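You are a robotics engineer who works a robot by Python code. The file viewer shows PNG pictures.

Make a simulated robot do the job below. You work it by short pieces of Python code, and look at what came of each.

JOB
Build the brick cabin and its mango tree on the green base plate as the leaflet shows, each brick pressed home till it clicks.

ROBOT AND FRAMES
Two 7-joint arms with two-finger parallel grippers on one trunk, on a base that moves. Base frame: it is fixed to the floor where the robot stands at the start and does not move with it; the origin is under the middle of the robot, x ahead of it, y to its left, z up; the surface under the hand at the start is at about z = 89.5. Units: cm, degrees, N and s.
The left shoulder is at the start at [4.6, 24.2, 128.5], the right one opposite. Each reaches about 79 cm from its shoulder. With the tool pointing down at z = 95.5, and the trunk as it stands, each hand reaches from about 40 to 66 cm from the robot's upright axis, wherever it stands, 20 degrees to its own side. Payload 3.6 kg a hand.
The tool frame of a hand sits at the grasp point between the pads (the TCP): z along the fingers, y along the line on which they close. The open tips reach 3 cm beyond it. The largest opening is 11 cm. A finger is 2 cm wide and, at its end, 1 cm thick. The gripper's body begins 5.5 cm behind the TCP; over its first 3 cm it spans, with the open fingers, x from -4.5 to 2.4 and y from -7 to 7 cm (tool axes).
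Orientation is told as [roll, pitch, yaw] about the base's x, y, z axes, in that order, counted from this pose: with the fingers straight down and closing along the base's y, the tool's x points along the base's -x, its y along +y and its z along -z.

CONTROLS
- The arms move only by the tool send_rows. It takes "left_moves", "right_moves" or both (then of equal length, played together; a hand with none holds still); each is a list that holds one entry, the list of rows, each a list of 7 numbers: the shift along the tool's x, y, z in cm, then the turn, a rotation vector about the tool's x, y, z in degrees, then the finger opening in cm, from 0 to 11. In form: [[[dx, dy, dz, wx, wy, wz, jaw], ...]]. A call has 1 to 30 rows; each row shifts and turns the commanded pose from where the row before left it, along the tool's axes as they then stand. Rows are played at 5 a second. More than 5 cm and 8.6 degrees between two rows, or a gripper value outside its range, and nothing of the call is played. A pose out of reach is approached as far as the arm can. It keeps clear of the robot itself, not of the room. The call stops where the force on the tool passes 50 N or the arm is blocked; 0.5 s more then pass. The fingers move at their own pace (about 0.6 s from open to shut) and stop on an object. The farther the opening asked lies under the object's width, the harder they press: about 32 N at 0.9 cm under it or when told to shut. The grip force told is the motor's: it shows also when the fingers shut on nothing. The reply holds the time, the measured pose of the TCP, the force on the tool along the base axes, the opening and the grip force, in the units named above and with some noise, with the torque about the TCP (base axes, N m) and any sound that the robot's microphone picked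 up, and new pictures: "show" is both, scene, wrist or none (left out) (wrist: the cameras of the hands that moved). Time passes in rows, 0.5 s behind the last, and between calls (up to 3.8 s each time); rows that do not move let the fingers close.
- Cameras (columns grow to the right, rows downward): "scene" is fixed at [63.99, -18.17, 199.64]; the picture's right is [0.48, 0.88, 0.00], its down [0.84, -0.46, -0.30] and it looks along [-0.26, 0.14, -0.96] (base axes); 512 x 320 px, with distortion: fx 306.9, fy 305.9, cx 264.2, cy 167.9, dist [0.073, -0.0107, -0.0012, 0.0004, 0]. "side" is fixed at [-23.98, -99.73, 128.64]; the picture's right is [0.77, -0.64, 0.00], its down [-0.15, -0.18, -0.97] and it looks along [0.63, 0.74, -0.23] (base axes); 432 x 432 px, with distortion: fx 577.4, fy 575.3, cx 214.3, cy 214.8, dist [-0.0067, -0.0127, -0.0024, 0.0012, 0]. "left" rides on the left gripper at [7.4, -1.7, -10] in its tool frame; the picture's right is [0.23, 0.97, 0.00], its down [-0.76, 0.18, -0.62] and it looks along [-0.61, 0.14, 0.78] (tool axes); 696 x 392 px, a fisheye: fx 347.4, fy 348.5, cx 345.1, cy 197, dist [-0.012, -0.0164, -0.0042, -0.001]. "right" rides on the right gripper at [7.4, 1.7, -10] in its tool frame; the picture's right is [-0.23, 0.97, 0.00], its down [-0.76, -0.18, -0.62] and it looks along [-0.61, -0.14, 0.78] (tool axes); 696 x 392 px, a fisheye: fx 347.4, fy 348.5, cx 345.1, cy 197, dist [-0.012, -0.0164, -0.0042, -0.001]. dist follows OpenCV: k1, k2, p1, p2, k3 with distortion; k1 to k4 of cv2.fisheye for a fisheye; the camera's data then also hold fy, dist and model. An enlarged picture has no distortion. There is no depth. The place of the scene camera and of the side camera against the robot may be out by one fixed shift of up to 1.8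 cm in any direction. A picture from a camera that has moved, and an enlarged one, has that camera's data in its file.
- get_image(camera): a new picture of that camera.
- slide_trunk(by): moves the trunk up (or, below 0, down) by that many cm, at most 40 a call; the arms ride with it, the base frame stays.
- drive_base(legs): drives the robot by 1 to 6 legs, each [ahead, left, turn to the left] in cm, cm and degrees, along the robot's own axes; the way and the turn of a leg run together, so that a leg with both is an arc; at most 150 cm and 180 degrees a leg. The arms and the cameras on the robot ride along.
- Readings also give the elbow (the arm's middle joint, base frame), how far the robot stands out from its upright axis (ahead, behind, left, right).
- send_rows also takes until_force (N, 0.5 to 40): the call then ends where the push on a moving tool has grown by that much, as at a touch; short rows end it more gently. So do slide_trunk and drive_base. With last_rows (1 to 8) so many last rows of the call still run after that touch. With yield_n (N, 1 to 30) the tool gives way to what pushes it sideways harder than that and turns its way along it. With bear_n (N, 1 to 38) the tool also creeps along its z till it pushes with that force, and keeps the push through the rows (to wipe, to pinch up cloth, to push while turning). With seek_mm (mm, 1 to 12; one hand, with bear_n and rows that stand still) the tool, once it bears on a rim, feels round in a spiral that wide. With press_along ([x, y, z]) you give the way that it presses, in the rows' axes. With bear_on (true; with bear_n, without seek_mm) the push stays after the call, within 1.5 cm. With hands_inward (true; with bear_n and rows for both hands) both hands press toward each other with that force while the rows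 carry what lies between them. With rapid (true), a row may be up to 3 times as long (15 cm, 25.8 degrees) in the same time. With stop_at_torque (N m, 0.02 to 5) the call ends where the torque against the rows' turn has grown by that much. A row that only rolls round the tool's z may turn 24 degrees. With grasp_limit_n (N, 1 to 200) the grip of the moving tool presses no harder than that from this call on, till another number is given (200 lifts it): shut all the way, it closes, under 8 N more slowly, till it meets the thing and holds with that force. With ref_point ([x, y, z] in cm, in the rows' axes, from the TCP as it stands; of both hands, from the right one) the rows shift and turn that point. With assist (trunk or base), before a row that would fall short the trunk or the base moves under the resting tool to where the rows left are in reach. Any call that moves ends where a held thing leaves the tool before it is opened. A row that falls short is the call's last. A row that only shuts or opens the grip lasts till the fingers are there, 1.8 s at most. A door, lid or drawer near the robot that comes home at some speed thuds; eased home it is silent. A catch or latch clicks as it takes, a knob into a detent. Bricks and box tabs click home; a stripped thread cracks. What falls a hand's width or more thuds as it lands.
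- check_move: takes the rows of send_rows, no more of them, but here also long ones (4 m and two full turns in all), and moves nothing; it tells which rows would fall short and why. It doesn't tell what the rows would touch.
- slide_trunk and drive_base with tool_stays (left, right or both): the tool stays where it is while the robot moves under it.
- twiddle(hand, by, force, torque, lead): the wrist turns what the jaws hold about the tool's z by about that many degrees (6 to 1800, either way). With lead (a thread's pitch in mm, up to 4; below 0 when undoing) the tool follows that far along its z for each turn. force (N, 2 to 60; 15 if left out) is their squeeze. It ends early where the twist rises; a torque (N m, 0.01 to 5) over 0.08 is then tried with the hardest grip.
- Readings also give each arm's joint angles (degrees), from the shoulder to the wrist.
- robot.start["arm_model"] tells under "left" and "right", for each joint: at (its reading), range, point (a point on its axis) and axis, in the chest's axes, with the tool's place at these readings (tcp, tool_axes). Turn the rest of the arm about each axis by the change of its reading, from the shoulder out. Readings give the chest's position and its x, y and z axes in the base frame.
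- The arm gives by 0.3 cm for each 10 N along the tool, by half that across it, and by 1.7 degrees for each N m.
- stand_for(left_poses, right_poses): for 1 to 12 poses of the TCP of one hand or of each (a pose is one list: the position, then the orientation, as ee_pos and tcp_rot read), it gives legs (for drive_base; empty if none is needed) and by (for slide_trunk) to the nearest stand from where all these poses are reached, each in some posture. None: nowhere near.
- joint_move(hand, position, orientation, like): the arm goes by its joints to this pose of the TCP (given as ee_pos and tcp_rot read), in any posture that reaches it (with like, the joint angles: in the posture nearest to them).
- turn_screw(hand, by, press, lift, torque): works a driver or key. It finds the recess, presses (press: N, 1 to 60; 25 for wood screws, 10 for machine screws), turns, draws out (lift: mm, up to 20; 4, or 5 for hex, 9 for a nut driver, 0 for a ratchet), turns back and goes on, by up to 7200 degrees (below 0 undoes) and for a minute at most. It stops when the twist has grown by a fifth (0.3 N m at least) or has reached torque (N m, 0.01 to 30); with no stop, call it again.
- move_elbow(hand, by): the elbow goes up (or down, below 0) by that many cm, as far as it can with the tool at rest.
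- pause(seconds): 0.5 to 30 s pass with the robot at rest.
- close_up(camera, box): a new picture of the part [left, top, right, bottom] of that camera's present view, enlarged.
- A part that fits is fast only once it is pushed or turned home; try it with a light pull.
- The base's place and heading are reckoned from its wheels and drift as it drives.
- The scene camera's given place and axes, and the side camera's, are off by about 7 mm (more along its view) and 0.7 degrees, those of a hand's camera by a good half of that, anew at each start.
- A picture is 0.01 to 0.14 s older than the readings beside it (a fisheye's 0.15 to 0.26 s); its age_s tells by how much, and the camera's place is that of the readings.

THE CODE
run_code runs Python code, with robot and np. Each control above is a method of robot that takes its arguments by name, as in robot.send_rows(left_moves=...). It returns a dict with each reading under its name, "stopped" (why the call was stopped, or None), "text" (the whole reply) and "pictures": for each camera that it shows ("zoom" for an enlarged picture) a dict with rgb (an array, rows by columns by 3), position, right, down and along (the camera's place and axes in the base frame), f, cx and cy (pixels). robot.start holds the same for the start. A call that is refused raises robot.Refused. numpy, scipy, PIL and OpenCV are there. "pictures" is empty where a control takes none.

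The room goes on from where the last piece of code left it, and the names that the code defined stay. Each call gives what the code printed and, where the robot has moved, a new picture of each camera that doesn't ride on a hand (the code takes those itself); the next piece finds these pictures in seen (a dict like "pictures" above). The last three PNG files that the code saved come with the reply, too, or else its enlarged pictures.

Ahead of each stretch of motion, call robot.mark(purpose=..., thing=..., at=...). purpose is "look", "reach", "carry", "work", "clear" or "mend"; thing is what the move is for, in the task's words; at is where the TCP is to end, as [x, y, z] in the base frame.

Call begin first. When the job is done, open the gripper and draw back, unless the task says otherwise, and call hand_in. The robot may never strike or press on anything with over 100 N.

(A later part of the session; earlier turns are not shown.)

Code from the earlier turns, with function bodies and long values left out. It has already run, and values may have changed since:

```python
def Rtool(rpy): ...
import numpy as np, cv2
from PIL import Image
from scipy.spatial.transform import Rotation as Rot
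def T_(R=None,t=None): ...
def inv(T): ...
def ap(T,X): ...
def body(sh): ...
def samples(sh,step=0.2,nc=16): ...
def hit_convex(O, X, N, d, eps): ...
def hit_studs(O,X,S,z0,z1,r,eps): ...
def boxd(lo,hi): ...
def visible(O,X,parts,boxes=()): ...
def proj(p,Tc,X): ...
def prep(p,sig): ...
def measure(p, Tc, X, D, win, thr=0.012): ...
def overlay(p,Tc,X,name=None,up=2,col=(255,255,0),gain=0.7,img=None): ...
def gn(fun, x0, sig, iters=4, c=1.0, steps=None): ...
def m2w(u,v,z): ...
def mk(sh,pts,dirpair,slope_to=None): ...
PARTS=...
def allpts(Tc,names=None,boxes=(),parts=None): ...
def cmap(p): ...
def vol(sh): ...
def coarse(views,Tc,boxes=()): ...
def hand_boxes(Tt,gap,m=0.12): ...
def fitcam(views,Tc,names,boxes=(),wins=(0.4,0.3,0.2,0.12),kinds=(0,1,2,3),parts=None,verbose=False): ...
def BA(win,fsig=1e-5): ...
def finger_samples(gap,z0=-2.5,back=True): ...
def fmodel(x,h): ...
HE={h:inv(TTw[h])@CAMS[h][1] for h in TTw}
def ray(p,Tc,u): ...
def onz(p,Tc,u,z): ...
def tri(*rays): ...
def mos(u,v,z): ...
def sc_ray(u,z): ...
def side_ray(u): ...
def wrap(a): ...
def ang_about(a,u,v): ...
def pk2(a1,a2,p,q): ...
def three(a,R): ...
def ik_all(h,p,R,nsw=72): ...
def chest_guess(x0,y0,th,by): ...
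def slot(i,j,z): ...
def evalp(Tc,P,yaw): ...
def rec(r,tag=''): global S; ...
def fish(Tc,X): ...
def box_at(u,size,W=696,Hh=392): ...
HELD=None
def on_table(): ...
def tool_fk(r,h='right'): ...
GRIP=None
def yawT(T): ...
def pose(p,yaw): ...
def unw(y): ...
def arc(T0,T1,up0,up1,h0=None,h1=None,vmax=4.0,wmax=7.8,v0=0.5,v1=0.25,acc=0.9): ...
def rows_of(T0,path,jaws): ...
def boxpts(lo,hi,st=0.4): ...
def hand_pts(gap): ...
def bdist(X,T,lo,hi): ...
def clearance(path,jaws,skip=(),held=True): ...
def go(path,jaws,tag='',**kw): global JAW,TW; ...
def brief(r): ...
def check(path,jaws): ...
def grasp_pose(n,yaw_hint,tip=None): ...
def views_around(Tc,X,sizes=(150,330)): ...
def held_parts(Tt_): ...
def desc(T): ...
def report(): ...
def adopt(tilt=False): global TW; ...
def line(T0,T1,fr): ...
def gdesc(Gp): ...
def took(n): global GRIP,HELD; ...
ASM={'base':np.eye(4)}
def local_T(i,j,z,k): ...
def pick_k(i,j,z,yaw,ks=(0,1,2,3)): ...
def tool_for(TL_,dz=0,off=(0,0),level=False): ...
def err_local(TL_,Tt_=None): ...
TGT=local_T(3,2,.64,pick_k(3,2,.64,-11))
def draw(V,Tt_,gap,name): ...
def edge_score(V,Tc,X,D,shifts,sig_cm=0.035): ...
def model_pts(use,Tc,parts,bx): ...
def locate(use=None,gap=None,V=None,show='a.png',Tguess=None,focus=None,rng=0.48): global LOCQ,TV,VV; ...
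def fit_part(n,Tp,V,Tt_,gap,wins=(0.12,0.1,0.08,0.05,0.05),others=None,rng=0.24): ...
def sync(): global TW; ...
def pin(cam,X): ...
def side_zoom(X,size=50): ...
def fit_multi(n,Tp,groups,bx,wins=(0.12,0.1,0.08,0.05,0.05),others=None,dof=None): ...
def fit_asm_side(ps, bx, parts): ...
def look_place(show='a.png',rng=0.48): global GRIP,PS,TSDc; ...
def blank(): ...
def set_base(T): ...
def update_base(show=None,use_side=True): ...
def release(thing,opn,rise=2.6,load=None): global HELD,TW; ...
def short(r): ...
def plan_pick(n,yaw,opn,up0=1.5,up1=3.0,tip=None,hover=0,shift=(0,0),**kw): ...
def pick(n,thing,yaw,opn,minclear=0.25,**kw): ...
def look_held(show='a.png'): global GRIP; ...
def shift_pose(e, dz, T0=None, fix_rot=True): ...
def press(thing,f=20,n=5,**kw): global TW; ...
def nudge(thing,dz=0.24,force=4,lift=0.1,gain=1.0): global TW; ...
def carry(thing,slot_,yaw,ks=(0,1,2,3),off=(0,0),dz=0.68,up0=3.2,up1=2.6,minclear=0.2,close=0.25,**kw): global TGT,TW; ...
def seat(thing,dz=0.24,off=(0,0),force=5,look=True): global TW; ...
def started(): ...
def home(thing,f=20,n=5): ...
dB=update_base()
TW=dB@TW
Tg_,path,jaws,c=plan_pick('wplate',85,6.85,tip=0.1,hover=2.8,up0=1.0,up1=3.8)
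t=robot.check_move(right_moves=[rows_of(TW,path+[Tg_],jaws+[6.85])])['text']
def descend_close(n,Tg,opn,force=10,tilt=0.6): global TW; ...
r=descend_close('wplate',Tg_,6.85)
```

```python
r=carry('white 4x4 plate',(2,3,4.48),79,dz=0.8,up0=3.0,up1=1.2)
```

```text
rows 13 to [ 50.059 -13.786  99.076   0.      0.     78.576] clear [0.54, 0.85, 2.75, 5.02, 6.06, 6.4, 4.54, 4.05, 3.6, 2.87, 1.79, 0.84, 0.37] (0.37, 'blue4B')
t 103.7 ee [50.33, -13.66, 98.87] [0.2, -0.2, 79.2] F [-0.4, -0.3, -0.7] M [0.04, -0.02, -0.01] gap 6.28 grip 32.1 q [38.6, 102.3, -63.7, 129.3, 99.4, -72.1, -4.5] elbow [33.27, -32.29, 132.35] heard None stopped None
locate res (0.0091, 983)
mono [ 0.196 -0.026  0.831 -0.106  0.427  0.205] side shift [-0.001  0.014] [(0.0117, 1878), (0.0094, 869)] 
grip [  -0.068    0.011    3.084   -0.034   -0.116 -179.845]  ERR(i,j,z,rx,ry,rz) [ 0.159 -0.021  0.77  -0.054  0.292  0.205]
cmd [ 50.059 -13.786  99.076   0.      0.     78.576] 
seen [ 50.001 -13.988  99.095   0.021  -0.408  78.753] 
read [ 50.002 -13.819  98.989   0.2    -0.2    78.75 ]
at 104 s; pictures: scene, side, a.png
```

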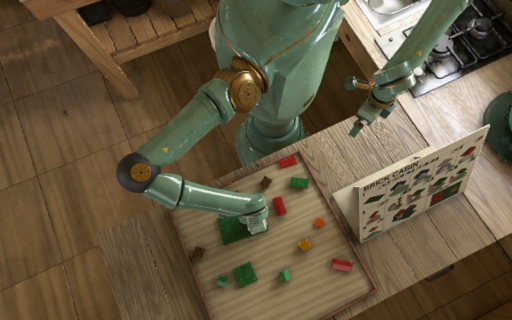

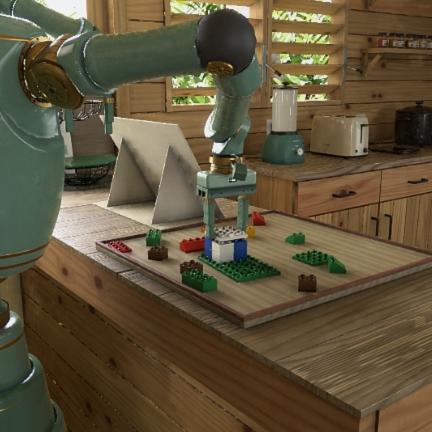

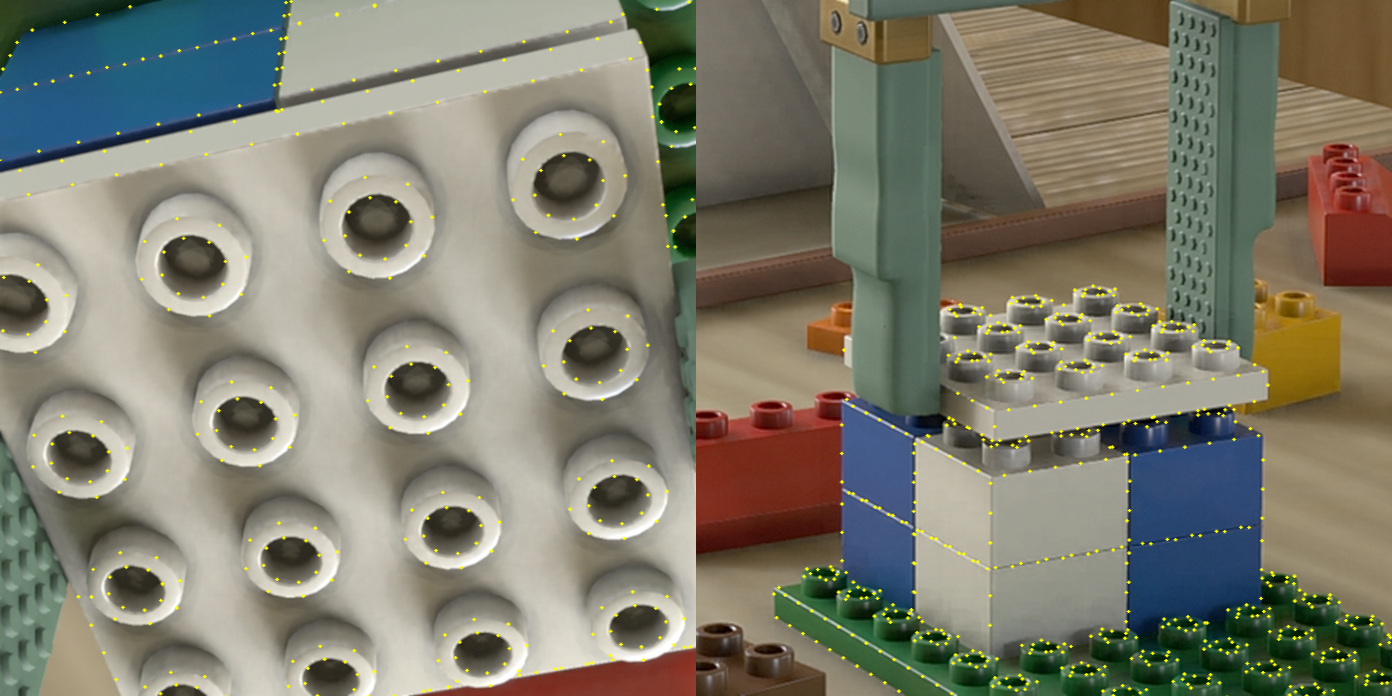

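```python
ok=home('white 4x4 plate',f=32,n=6)
```

```text
t 105.3 ee [50.38, -13.54, 98.57] [0.2, -0.2, 79.2] F [0.1, -0.8, 2.6] M [-0.02, 0.03, 0.0] gap 6.28 grip 31.7 q [38.3, 101.5, -63.7, 128.9, 98.9, -72.2, -4.0] elbow [33.95, -32.49, 132.09] heard None stopped None
locate res (0.0088, 936)
mono [ 0.017 -0.024  0.393 -0.031  0.541  0.16 ] side shift [0.022 0.032] [(0.0097, 1872), (0.0101, 866)] 
grip [  -0.041    0.014    3.051   -0.141   -0.294 -179.833]  ERR(i,j,z,rx,ry,rz) [ 0.007 -0.022  0.366 -0.093  0.235  0.176]
cmd [ 50.052 -13.837  98.565   0.      0.     78.548] 
seen [ 50.032 -13.818  98.658  -0.047  -0.529  78.712] 
read [ 50.053 -13.7    98.689   0.2    -0.2    78.75 ]
t 106.7 ee [50.45, -13.5, 98.43] [-0.2, -0.1, 79.2] F [-1.9, -2.6, 30.2] M [0.02, 0.06, -0.03] gap 6.28 grip 31.9 q [38.1, 101.2, -63.7, 128.6, 98.3, -71.9, -4.1] elbow [33.89, -32.29, 131.72] heard None stopped None
locate res (0.0089, 934)
mono [ 0.016 -0.026  0.319  0.34   0.485  0.129] side shift [0.022 0.029] [(0.01, 1872), (0.0109, 870)] 
grip [  -0.039    0.015    3.049   -0.208   -0.319 -179.813]  ERR(i,j,z,rx,ry,rz) [ 0.008 -0.024  0.292  0.216  0.154  0.166]
HOME False
at 107 s; pictures: scene, side, a.png
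```

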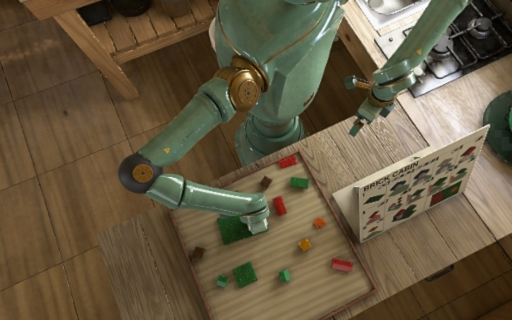

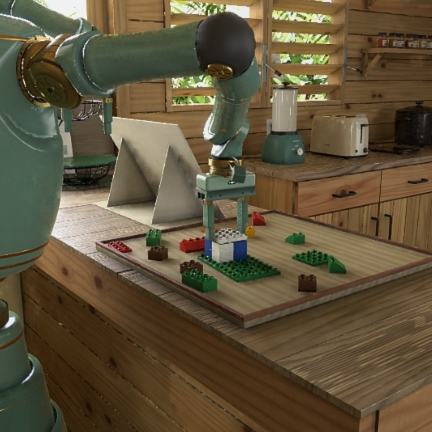

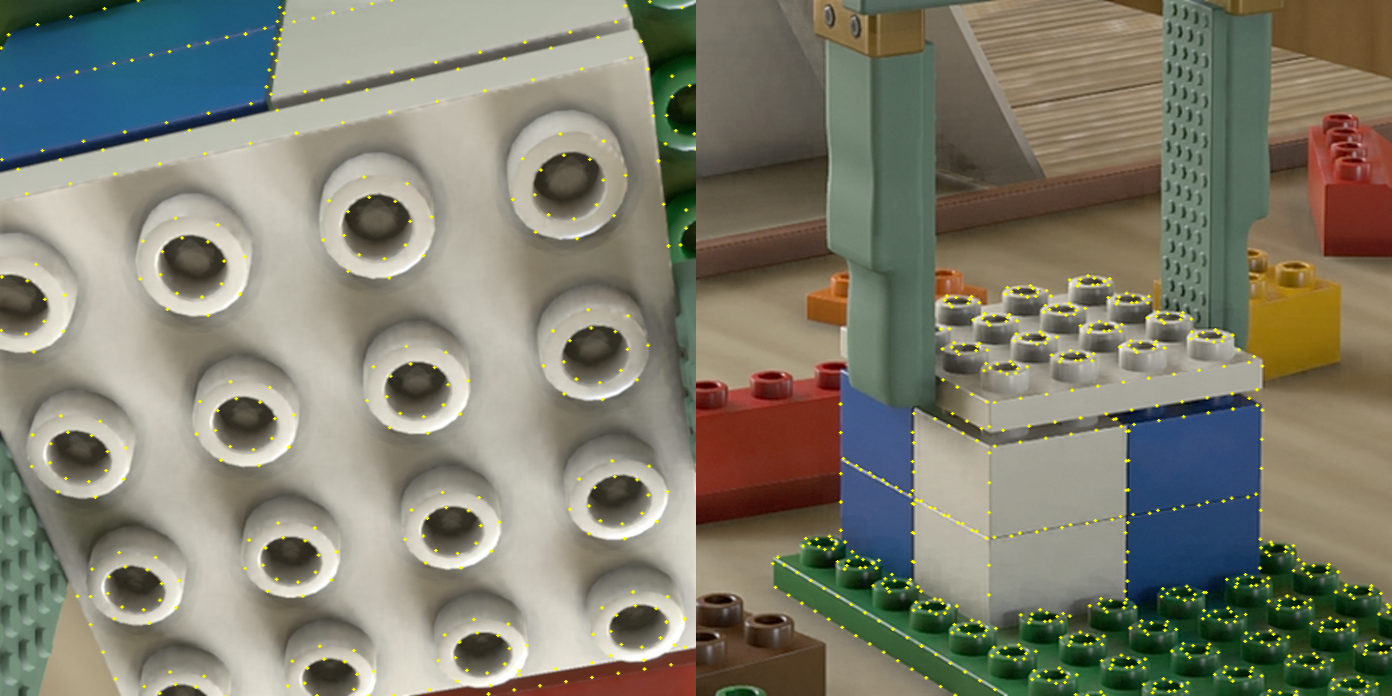

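```python
r=press('white 4x4 plate',f=38,n=6)
```

```text
t 108.1 ee [50.46, -13.53, 98.33] [-0.3, -0.1, 79.2] F [-2.1, -2.9, 36.2] M [-0.1, 0.1, 0.01] gap 6.29 grip 31.6 q [37.9, 101.0, -63.9, 128.4, 97.8, -71.6, -4.0] elbow [33.87, -32.63, 131.76] heard None stopped None
locate res (0.0085, 934)
mono [ 0.015 -0.024  0.313  0.241  0.479  0.142] side shift [0.023 0.031] [(0.0099, 1847), (0.0104, 872)] 
grip [  -0.024    0.017    2.889   -0.428   -0.321 -179.831]  ERR(i,j,z,rx,ry,rz) [ 0.008 -0.023  0.287  0.123  0.139  0.178]
at 108 s; pictures: scene, side, a.png
```

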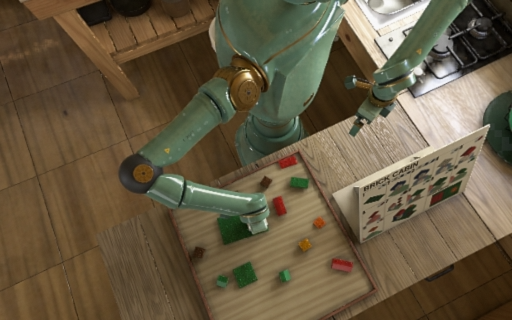

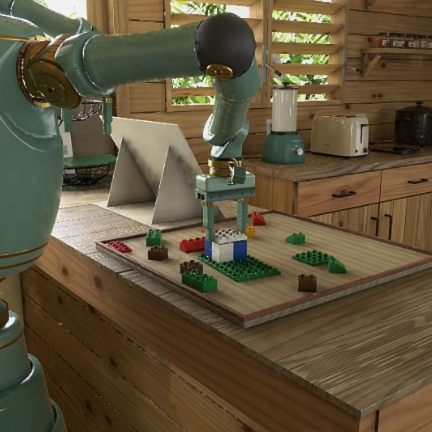

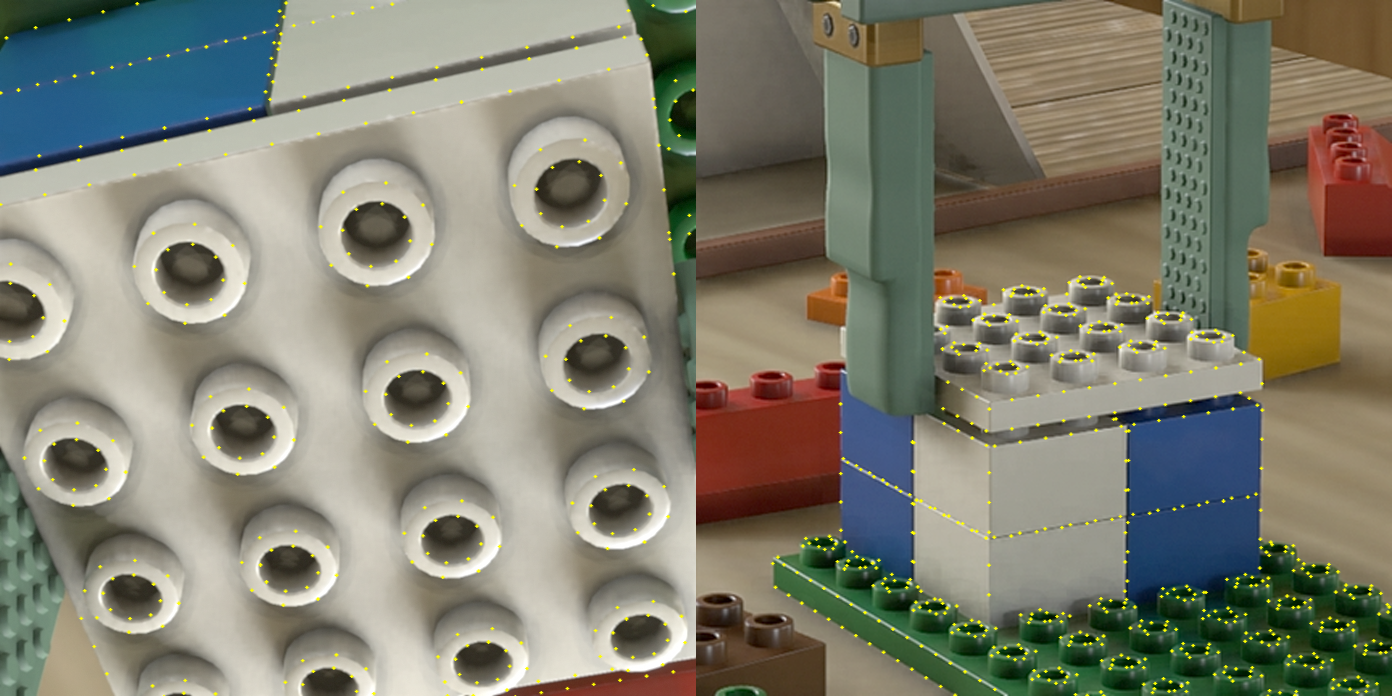

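```python
def tip_pose(i,j,ztop,dz,yaw=None):
    # closed tips dz above stud tops whose brick top lies at ztop (plate frame)
    p=ap(PARTS['base'][1],np.array([(i-5)*1.6,(j-3)*1.6,ztop+0.43-0.017+dz+3.0]))
    return T_(TW[:3,:3] if yaw is None else Rtool([0,0,yaw]),p)
def to_tips(thing,i,j,ztop,opn,dzleft):
    global TW,HELD,LOOSE
    adopt(); T0=TW.copy(); TW=T_(None,[0,0,-0.03*S['right_force'][2]])@TW
    LOOSE=HELD; PARTS[HELD][1]=TV@GRIP; HELD=None
    robot.mark(purpose='work',thing=thing,at=tip_pose(i,j,ztop,0)[:3,3].round(1).tolist())
    Tu=tip_pose(i,j,ztop+dzleft,0.55); Tu0=T0.copy(); Tu0[2,3]=Tu[2,3]
    path=[T_(None,[0,0,-0.2])@T0,T0,T0]+line(T0,Tu0,[0.25,0.7,1.0])+[Tu0,Tu,Tu,Tu]
    r=go(path,[0.0,opn,opn,opn,opn,opn,0.0,0.0,0.0,0.0],'to tips'); short(r); return r
def seat_of(n,Tl,show='a.png'):
    # measured place of a part against its slot, from the hand and side cameras
    gap=S['right_finger_gap']; locate(show=None,use=[m for m in ASM if m!=n],rng=0.3)
    bx=hand_boxes(TV,gap+0.18,0.08); Tp,e,nn=fit_part(n,PARTS[n][1],VV,TV,gap)
    ps=side_zoom(ap(Tp,np.array([0,0,0.5])),70); Ts=fit_asm_side(ps,bx,held_parts(TV))
    Tp,q=fit_multi(n,Tp,[(VV,TV@HE['right'],1.0),([ps],Ts,3.0)],bx); PARTS[n][1]=Tp
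    E=inv(PARTS['base'][1])@Tp; e=np.r_[E[:3,3]-Tl[:3,3],Rot.from_matrix(E[:3,:3]@Tl[:3,:3].T).as_rotvec(degrees=True)].round(3); print(n,'seat',e,q)
    if show:
        Tc=TV@HE['right']; P=held_parts(TV); X=allpts(Tc,boxes=bx,parts=P); Xs=allpts(Ts,list(ASM)+[n],bx,P)
        Image.fromarray(np.hstack([overlay(VV[0],Tc,X[::2],up=1.0),overlay(ps,Ts,Xs[::6],up=696/432)])).save(show)
    return e
r=to_tips('white 4x4 plate',2,3,5.12,7.2,0.29); e=seat_of('wplate',TGT); report(); print(desc(tip_pose(2,3,5.12,0.29)))
```

```text
t 111.1 ee [50.5, -13.42, 99.82] [0.3, -0.3, 79.2] F [-0.3, -0.6, 0.2] M [0.0, 0.03, 0.04] gap 0.0 grip 24.3 q [38.4, 102.9, -61.9, 129.7, 101.5, -73.3, -4.4] elbow [33.47, -32.49, 132.7] heard None stopped None
locate res (0.0087, 1019)
wplate seat [ 0.015 -0.029  0.29   0.13   0.18   0.09 ] [(0.0099, 1319), (0.0115, 825)]
cmd [ 50.058 -13.746 100.134   0.      0.     78.716] 
seen [ 49.873 -13.789  99.814  -0.036  -0.649  78.673] 
read [ 50.174 -13.581  99.939   0.3    -0.3    78.75 ]
[ 50.058 -13.746  99.584   0.      0.     78.716]
at 111 s; pictures: scene, side, a.png
```

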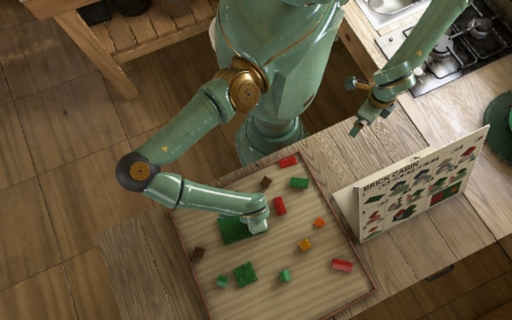

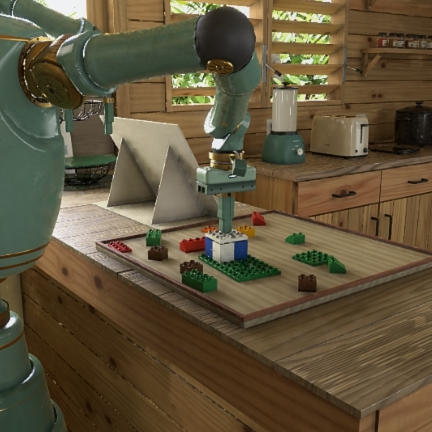

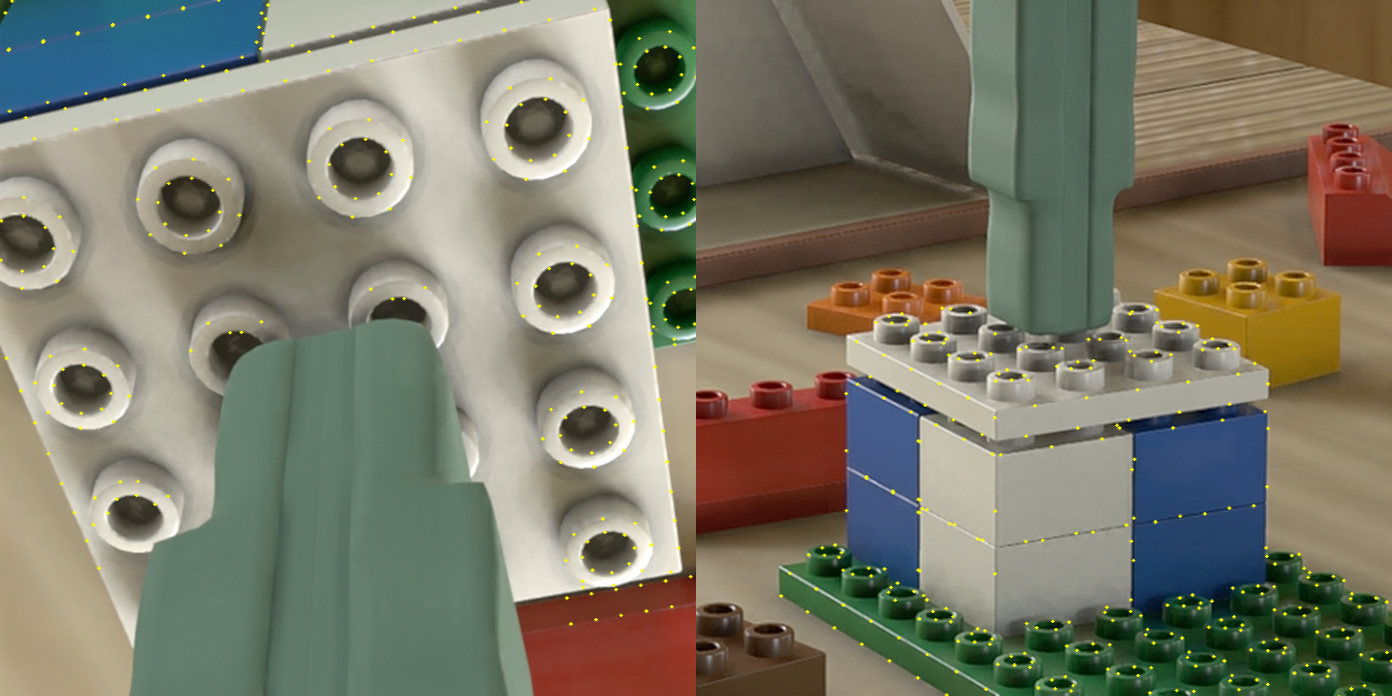

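```python
def adopt_tilt(w=1.0):
    global TW
    y=yawT(TW); rd=S['right_tcp_rot']; TW[:3,:3]=Rtool([rd[0]*w,rd[1]*w,y])
adopt(); adopt_tilt(0.8)
Tc_=tip_pose(2,3,5.12,0.29,yaw=yawT(TW))
path=[T_(None,[0,0,-d])@Tc_ for d in (-0.1,0.1,0.5,0.9,1.2,1.4,1.5,1.5,1.5)]
r=go(path,0.0,'tip press wplate'); short(r); print(r.get('right_mean force'))
Tcmd=TW.copy(); TW=T_(None,[0,0,-0.29 if r.get('heard') else 0])@Tc_
if r.get('heard'): PARTS['wplate'][1]=PARTS['base'][1]@TGT
e=seat_of('wplate',TGT); report()
```

```text
t 113.0 ee [50.74, -13.38, 99.52] [-0.4, 0.4, 79.2] F [-1.3, -3.5, 38.9] M [-0.08, 0.19, 0.02] gap 0.0 grip 24.5 q [37.8, 101.5, -61.3, 129.0, 100.2, -74.4, -3.1] elbow [33.73, -32.24, 132.19] heard None stopped None
[-1.79, -4.1, 38.16]
locate res (0.0087, 954)
wplate seat [ 0.014 -0.025  0.26   0.309 -0.382  0.087] [(0.0104, 1327), (0.0111, 796)]
cmd [ 50.058 -13.746  99.584   0.      0.     78.673] 
seen [ 50.14  -13.654  99.595  -0.702   0.127  78.672] 
read [ 50.415 -13.543  99.639  -0.4     0.4    78.75 ]
at 113 s; pictures: scene, side, a.png
```

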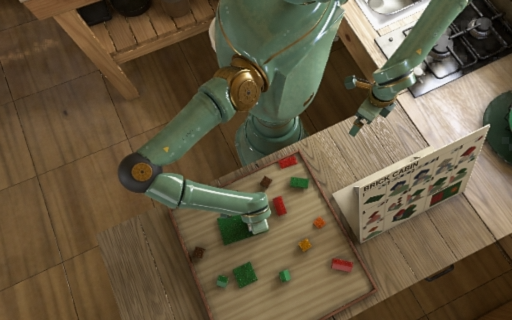

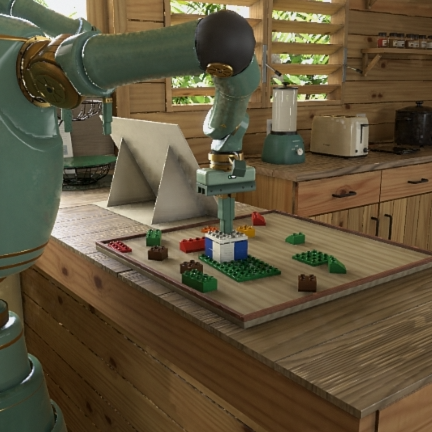

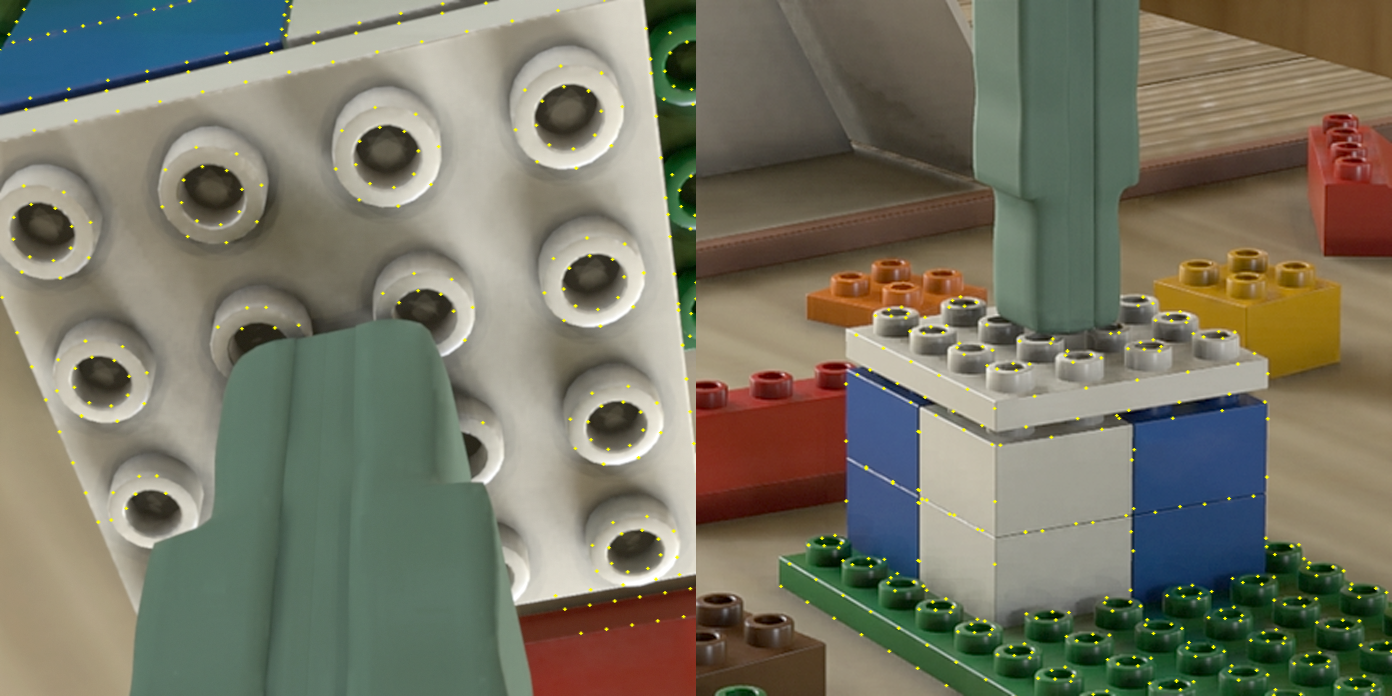

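```python
Tact=TW.copy(); TW=Tcmd.copy()
path=[T_(None,[0,0,-d])@Tcmd for d in (0.15,0.28,0.34,0.34,0.34)]
r=go(path,0.0,'tip press wplate 2'); short(r); print(r.get('right_mean force'))
Tcmd=TW.copy(); TW=T_(None,[0.08,0.08,-0.26 if r.get('heard') else 0])@Tact
if r.get('heard'): PARTS['wplate'][1]=PARTS['base'][1]@TGT
e=seat_of('wplate',TGT); report()
```

```text
t 114.1 ee [50.59, -13.33, 99.18] [-0.4, 0.4, 79.2] F [-1.5, -3.3, 39.9] M [-0.07, 0.21, -0.01] gap 0.0 grip 24.2 q [37.6, 101.2, -61.5, 128.8, 99.8, -74.2, -3.1] elbow [33.93, -32.32, 131.83] heard None stopped None
[-1.5, -3.8, 40.01]
locate res (0.0091, 953)
wplate seat [ 0.024 -0.03   0.031  0.304 -0.4    0.067] [(0.0101, 1328), (0.0127, 800)]
cmd [ 50.138 -13.666  99.584   0.      0.     78.673] 
seen [ 50.132 -13.67   99.362  -0.723   0.004  78.707] 
read [ 50.265 -13.491  99.299  -0.4     0.4    78.75 ]
at 114 s; pictures: scene, side, a.png
```

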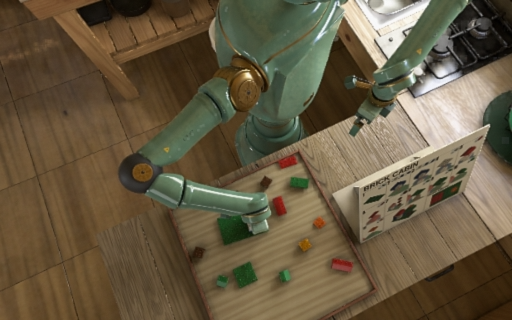

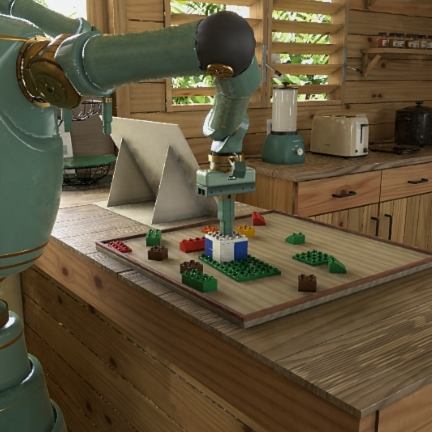

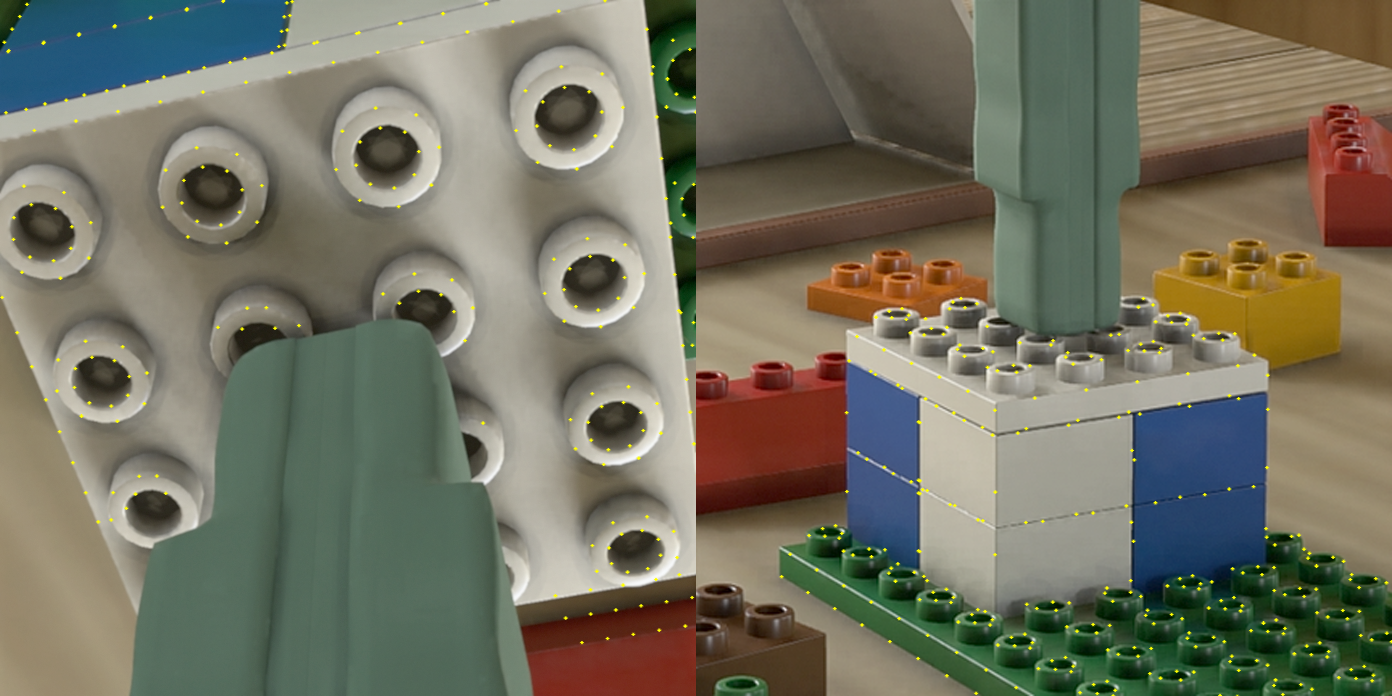

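```python
Tact=TV.copy(); Tact[:3,:3]=TW[:3,:3]; TW=Tcmd.copy()
path=[T_(None,[0,0,-d])@Tcmd for d in (0.15,0.25,0.25,0.25)]
r=go(path,0.0,'tip press wplate 3'); short(r); print(r.get('right_mean force'))
Tcmd=TW.copy(); TW=Tact
e=seat_of('wplate',TGT); report()
```

```text
t 115.0 ee [50.59, -13.33, 99.16] [-0.4, 0.3, 79.2] F [-2.1, -5.7, 45.8] M [-0.04, 0.23, 0.0] gap 0.0 grip 24.4 q [37.6, 101.2, -61.5, 128.7, 99.8, -74.0, -3.2] elbow [33.93, -32.32, 131.83] heard click stopped None
[-2.22, -4.69, 45.63]
locate res (0.0092, 946)
wplate seat [ 0.011 -0.025  0.008  0.264 -0.323  0.056] [(0.01, 1323), (0.0116, 798)]
cmd [ 50.132 -13.67   99.362   0.      0.     78.673] 
seen [ 50.145 -13.657  99.339  -0.67    0.097  78.701] 
read [ 50.265 -13.491  99.279  -0.4     0.3    78.75 ]
at 115 s; pictures: scene, side, a.png
```

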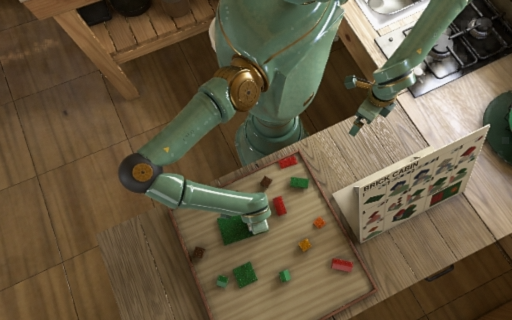

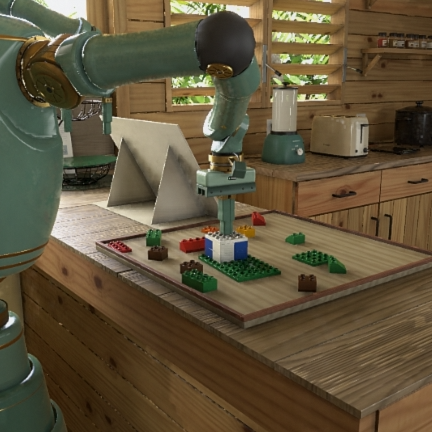

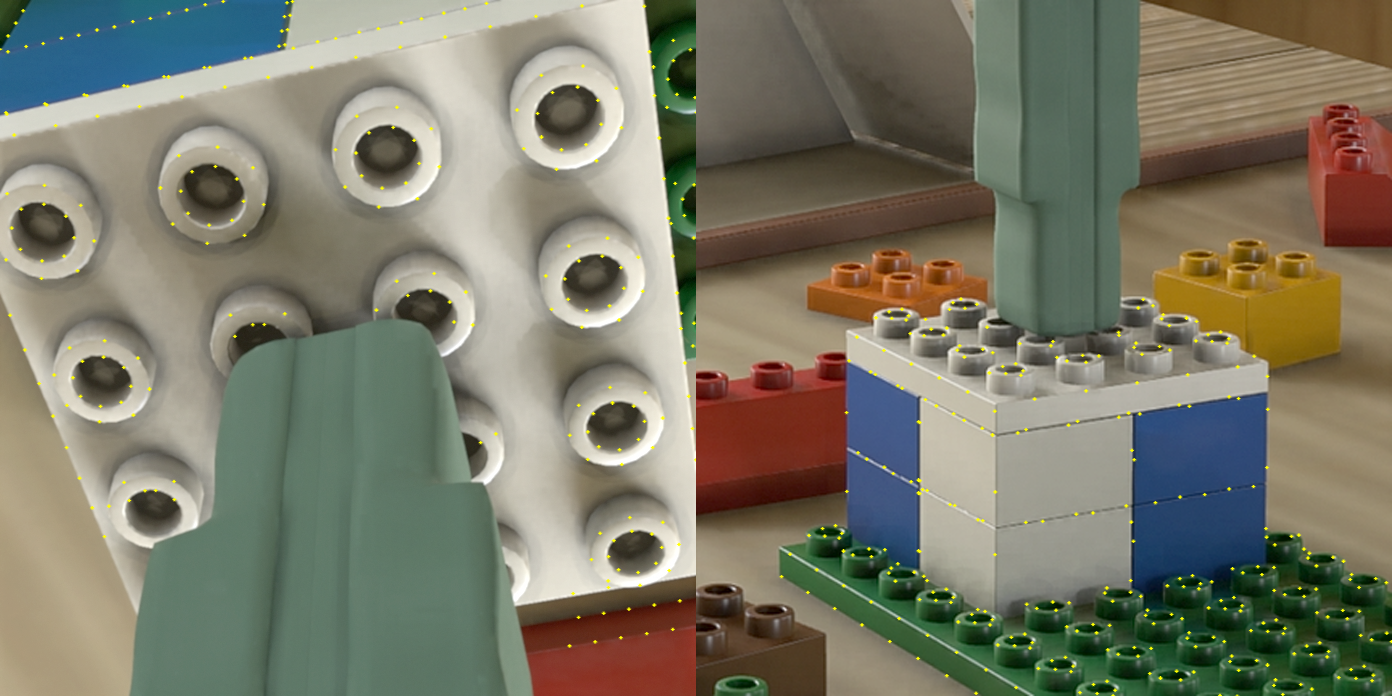

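```python
ASM['wplate']=TGT.copy(); set_base(PARTS['base'][1]); TW=Tcmd.copy()
robot.mark(purpose='clear',thing='white 4x4 plate',at=(Tcmd[:3,3]+[0,0,3.4]).round(1).tolist())
r=go([T_(None,[0,0,d])@Tcmd for d in (0.7,1.6,2.6,3.4)],[0,0,0,1.5],'lift off'); short(r)
dB=update_base()
r=pick('redN','red roof slope',79,7.5,tip=0.4,up0=0.5,up1=3.0,h0=1.0,h1=6.5)
assert 6.1<S['right_finger_gap']<6.45 and abs(GRIP[0,3])<0.3
```

```text
t 116.4 ee [50.69, -13.3, 101.0] [0.0, 0.3, 79.1] F [0.6, 0.1, 0.4] M [-0.04, 0.02, -0.01] gap 1.48 grip 0.0 q [38.2, 103.6, -59.5, 130.5, 103.3, -75.5, -3.4] elbow [33.38, -32.69, 133.06] heard None stopped None
base moved [-0.063  0.116  0.033] res 0.021 4051
redN rows 9 min clearance (0.55, 'redN') end [(1.42, 'redN'), (0.55, 'redN'), (0.55, 'redN'), (0.55, 'redN')]
t 119.7 ee [50.35, -3.93, 94.2] [0.1, 0.3, 79.1] F [0.3, 0.0, -0.8] M [0.0, -0.03, 0.01] gap 6.28 grip 31.8 q [31.4, 78.7, -54.7, 128.6, 91.4, -91.0, 19.8] elbow [39.25, -29.18, 121.22] heard None stopped None
locate res (0.0103, 414)
mono [ 0.208 -0.001  3.453  0.368  0.32  89.801] grip [ 0.211 -0.     3.449  0.368  0.32  89.801] res 0.0115 943
cmd [49.859 -4.16  94.144  0.     0.    78.689] 
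seen [50.145 -4.084 94.209  0.079  0.099 78.754] 
read [50.099 -4.09  94.319  0.1    0.3   78.65 ]
at 120 s; pictures: scene, side, a.png
```

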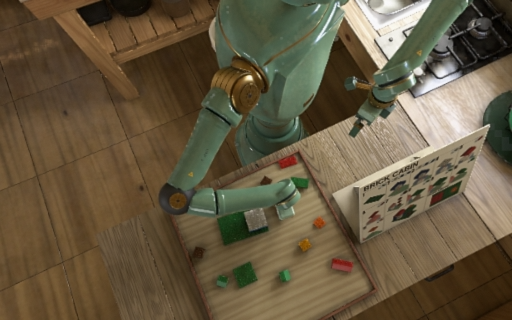

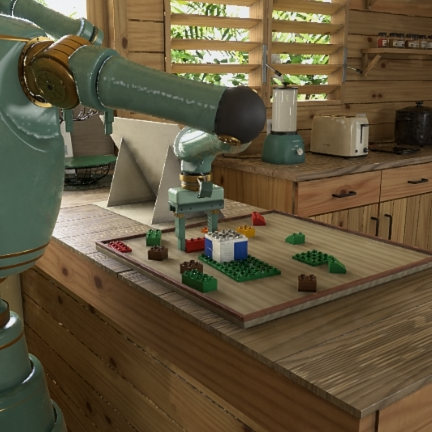

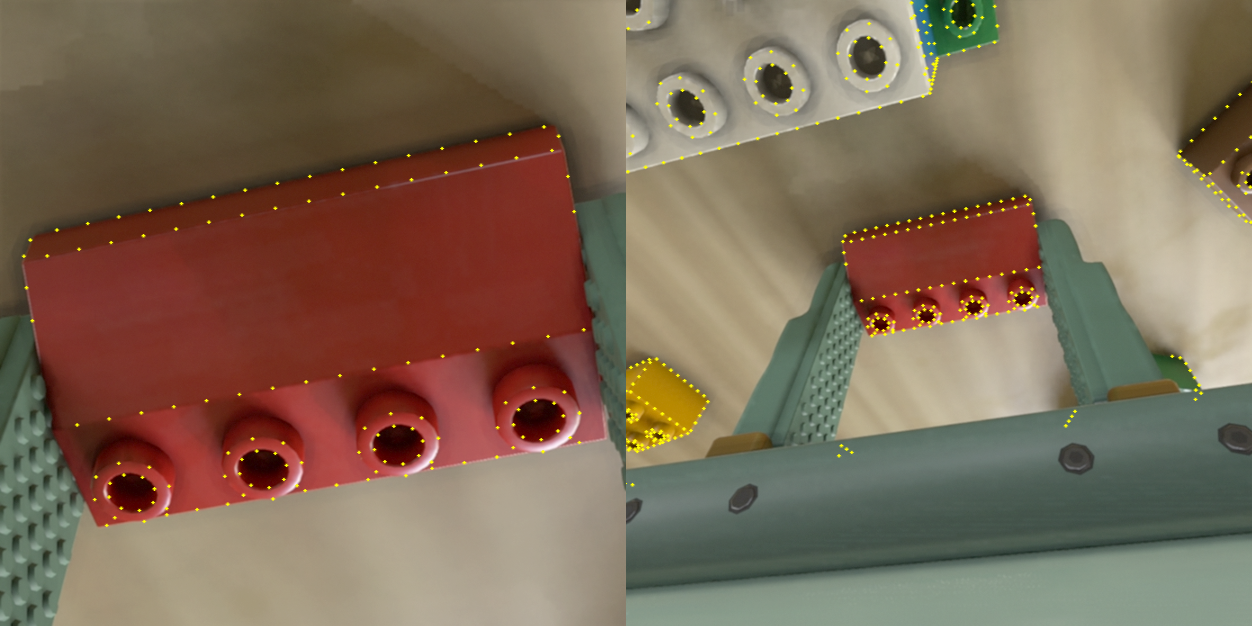

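```python
r=carry('red roof slope',(3,3,5.12),79,ks=(3,),dz=0.78,up0=6.0,up1=1.0)
```

```text
rows 11 to [ 49.908 -15.067 100.11    0.      0.     78.936] clear [3.7, 3.82, 4.41, 4.49, 3.66, 3.68, 3.39, 2.72, 1.69, 0.79, 0.33] (0.33, 'wplate')
t 122.4 ee [50.09, -14.71, 99.95] [0.1, 0.3, 79.1] F [0.7, -0.1, 0.2] M [0.0, -0.01, -0.01] gap 6.28 grip 31.9 q [38.6, 105.2, -63.0, 129.8, 101.4, -71.8, -6.6] elbow [32.6, -32.37, 133.47] heard None stopped None
locate res (0.0096, 1667)
mono [-0.076 -0.135  0.692  0.017  0.093 -0.194] side shift [-0.013  0.003] [(0.0117, 930), (0.0099, 426)] 
grip [ 0.212  0.025  3.423  0.006 -0.023 89.963]  ERR(i,j,z,rx,ry,rz) [-0.064 -0.149  0.723 -0.026  0.035 -0.173]
cmd [ 49.908 -15.067 100.11    0.      0.     78.936] 
seen [ 49.801 -14.983 100.027   0.003  -0.04   78.6  ] 
read [ 49.754 -14.867 100.069   0.1     0.3    78.65 ]
at 122 s; pictures: scene, side, a.png
```

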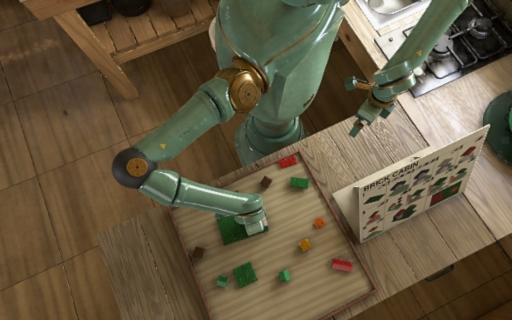

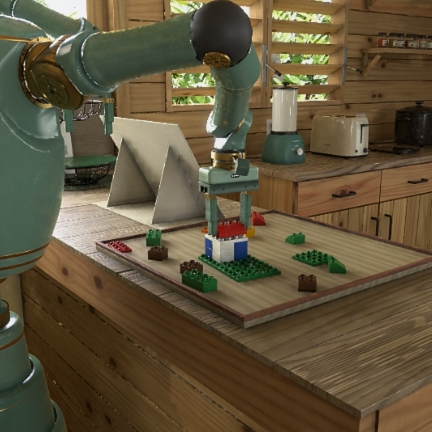

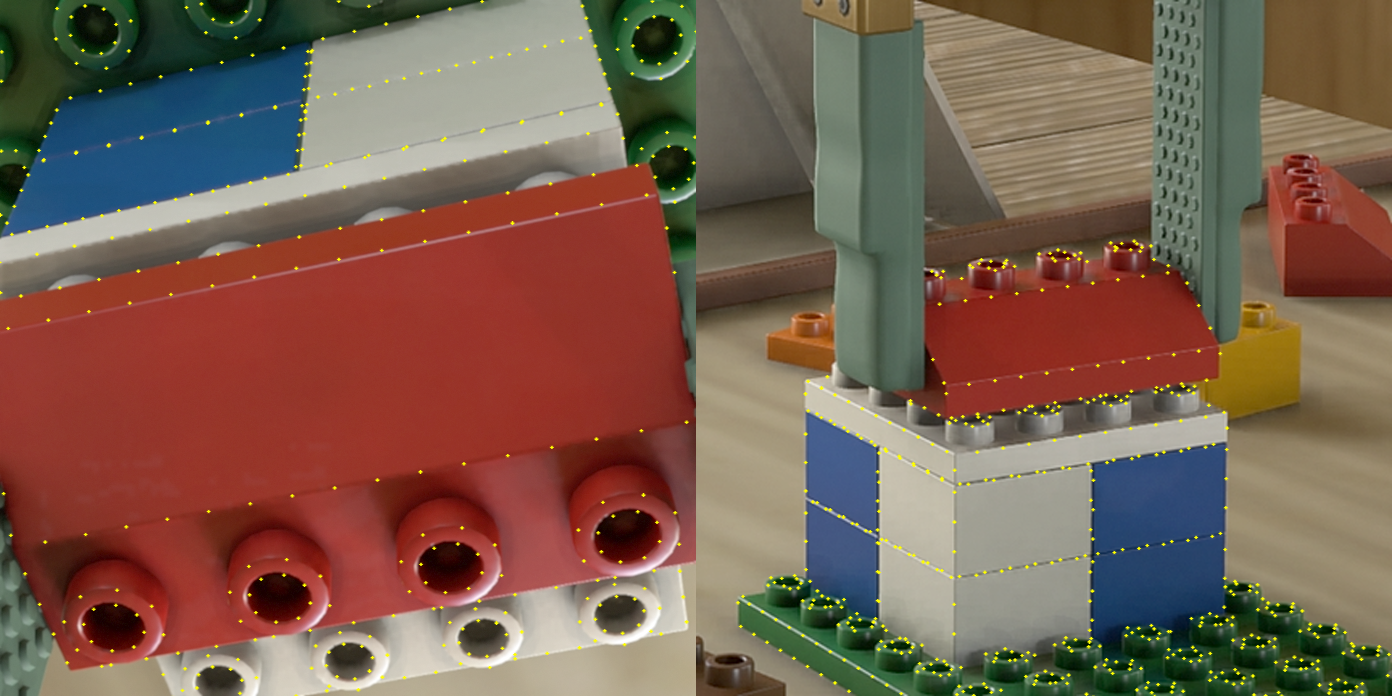

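```python
ok=home('red roof slope',f=26,n=6)
```

```text
t 124.0 ee [50.45, -14.76, 99.66] [0.1, 0.3, 79.1] F [1.0, 1.1, 4.0] M [0.0, 0.08, 0.0] gap 6.28 grip 31.7 q [38.4, 104.8, -63.2, 129.1, 101.2, -71.4, -7.1] elbow [32.88, -32.66, 133.51] heard None stopped None
locate res (0.0098, 1692)
mono [ 0.032  0.091  0.393 -0.006  0.007 -0.161] side shift [-0.011 -0.001] [(0.0123, 926), (0.0072, 426)] 
grip [ 0.221  0.024  3.413 -0.013 -0.024 90.036]  ERR(i,j,z,rx,ry,rz) [ 0.049  0.077  0.432 -0.065 -0.    -0.052]
cmd [ 49.934 -15.075  99.544   0.      0.     78.773] 
seen [ 50.004 -15.126  99.725   0.041   0.014  78.647] 
read [ 50.114 -14.92   99.779   0.1     0.3    78.65 ]
t 125.8 ee [50.48, -14.76, 99.61] [0.0, 0.4, 79.1] F [0.0, -1.5, -0.1] M [-0.01, 0.03, 0.02] gap 6.28 grip 32.3 q [38.3, 104.6, -63.0, 129.0, 101.2, -71.8, -6.9] elbow [32.79, -32.6, 133.05] heard None stopped stopped in row 6 (right hand): the force on the tool changed by as much as was asked; the commanded pose now lies on the row's line, as far along as the tool got
locate res (0.0093, 1662)
mono [ 0.004  0.006  0.344 -0.125 -0.24  -0.019] side shift [-0.126  0.003] [(0.012, 880), (0.0085, 403)] 
grip [ 0.222  0.02   3.413 -0.011  0.004 90.   ]  ERR(i,j,z,rx,ry,rz) [ 0.021 -0.004  0.381 -0.155 -0.16   0.064]
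cmd [ 49.938 -15.063  99.673   0.      0.     78.647] 
seen [ 49.935 -15.072  99.674   0.159   0.171  78.801] 
read [ 50.144 -14.921  99.729   0.      0.4    78.65 ]
t 127.2 ee [50.34, -14.85, 99.25] [-0.2, 0.6, 79.3] F [-1.9, -3.3, 25.8] M [-0.03, 0.13, 0.01] gap 6.28 grip 32.4 q [37.8, 103.9, -63.2, 128.4, 100.3, -71.4, -6.8] elbow [33.04, -32.33, 132.89] heard click stopped None
locate res (0.0095, 1659)
mono [ 0.002  0.003 -0.014  0.05  -0.317  0.038] side shift [-0.109  0.02 ] [(0.0109, 882), (0.017, 404)] 
grip [ 0.214  0.02   3.424 -0.119 -0.077 90.09 ]  ERR(i,j,z,rx,ry,rz) [ 0.012 -0.004  0.011  0.036 -0.189  0.145]
HOME True
at 127 s; pictures: scene, side, a.png
```

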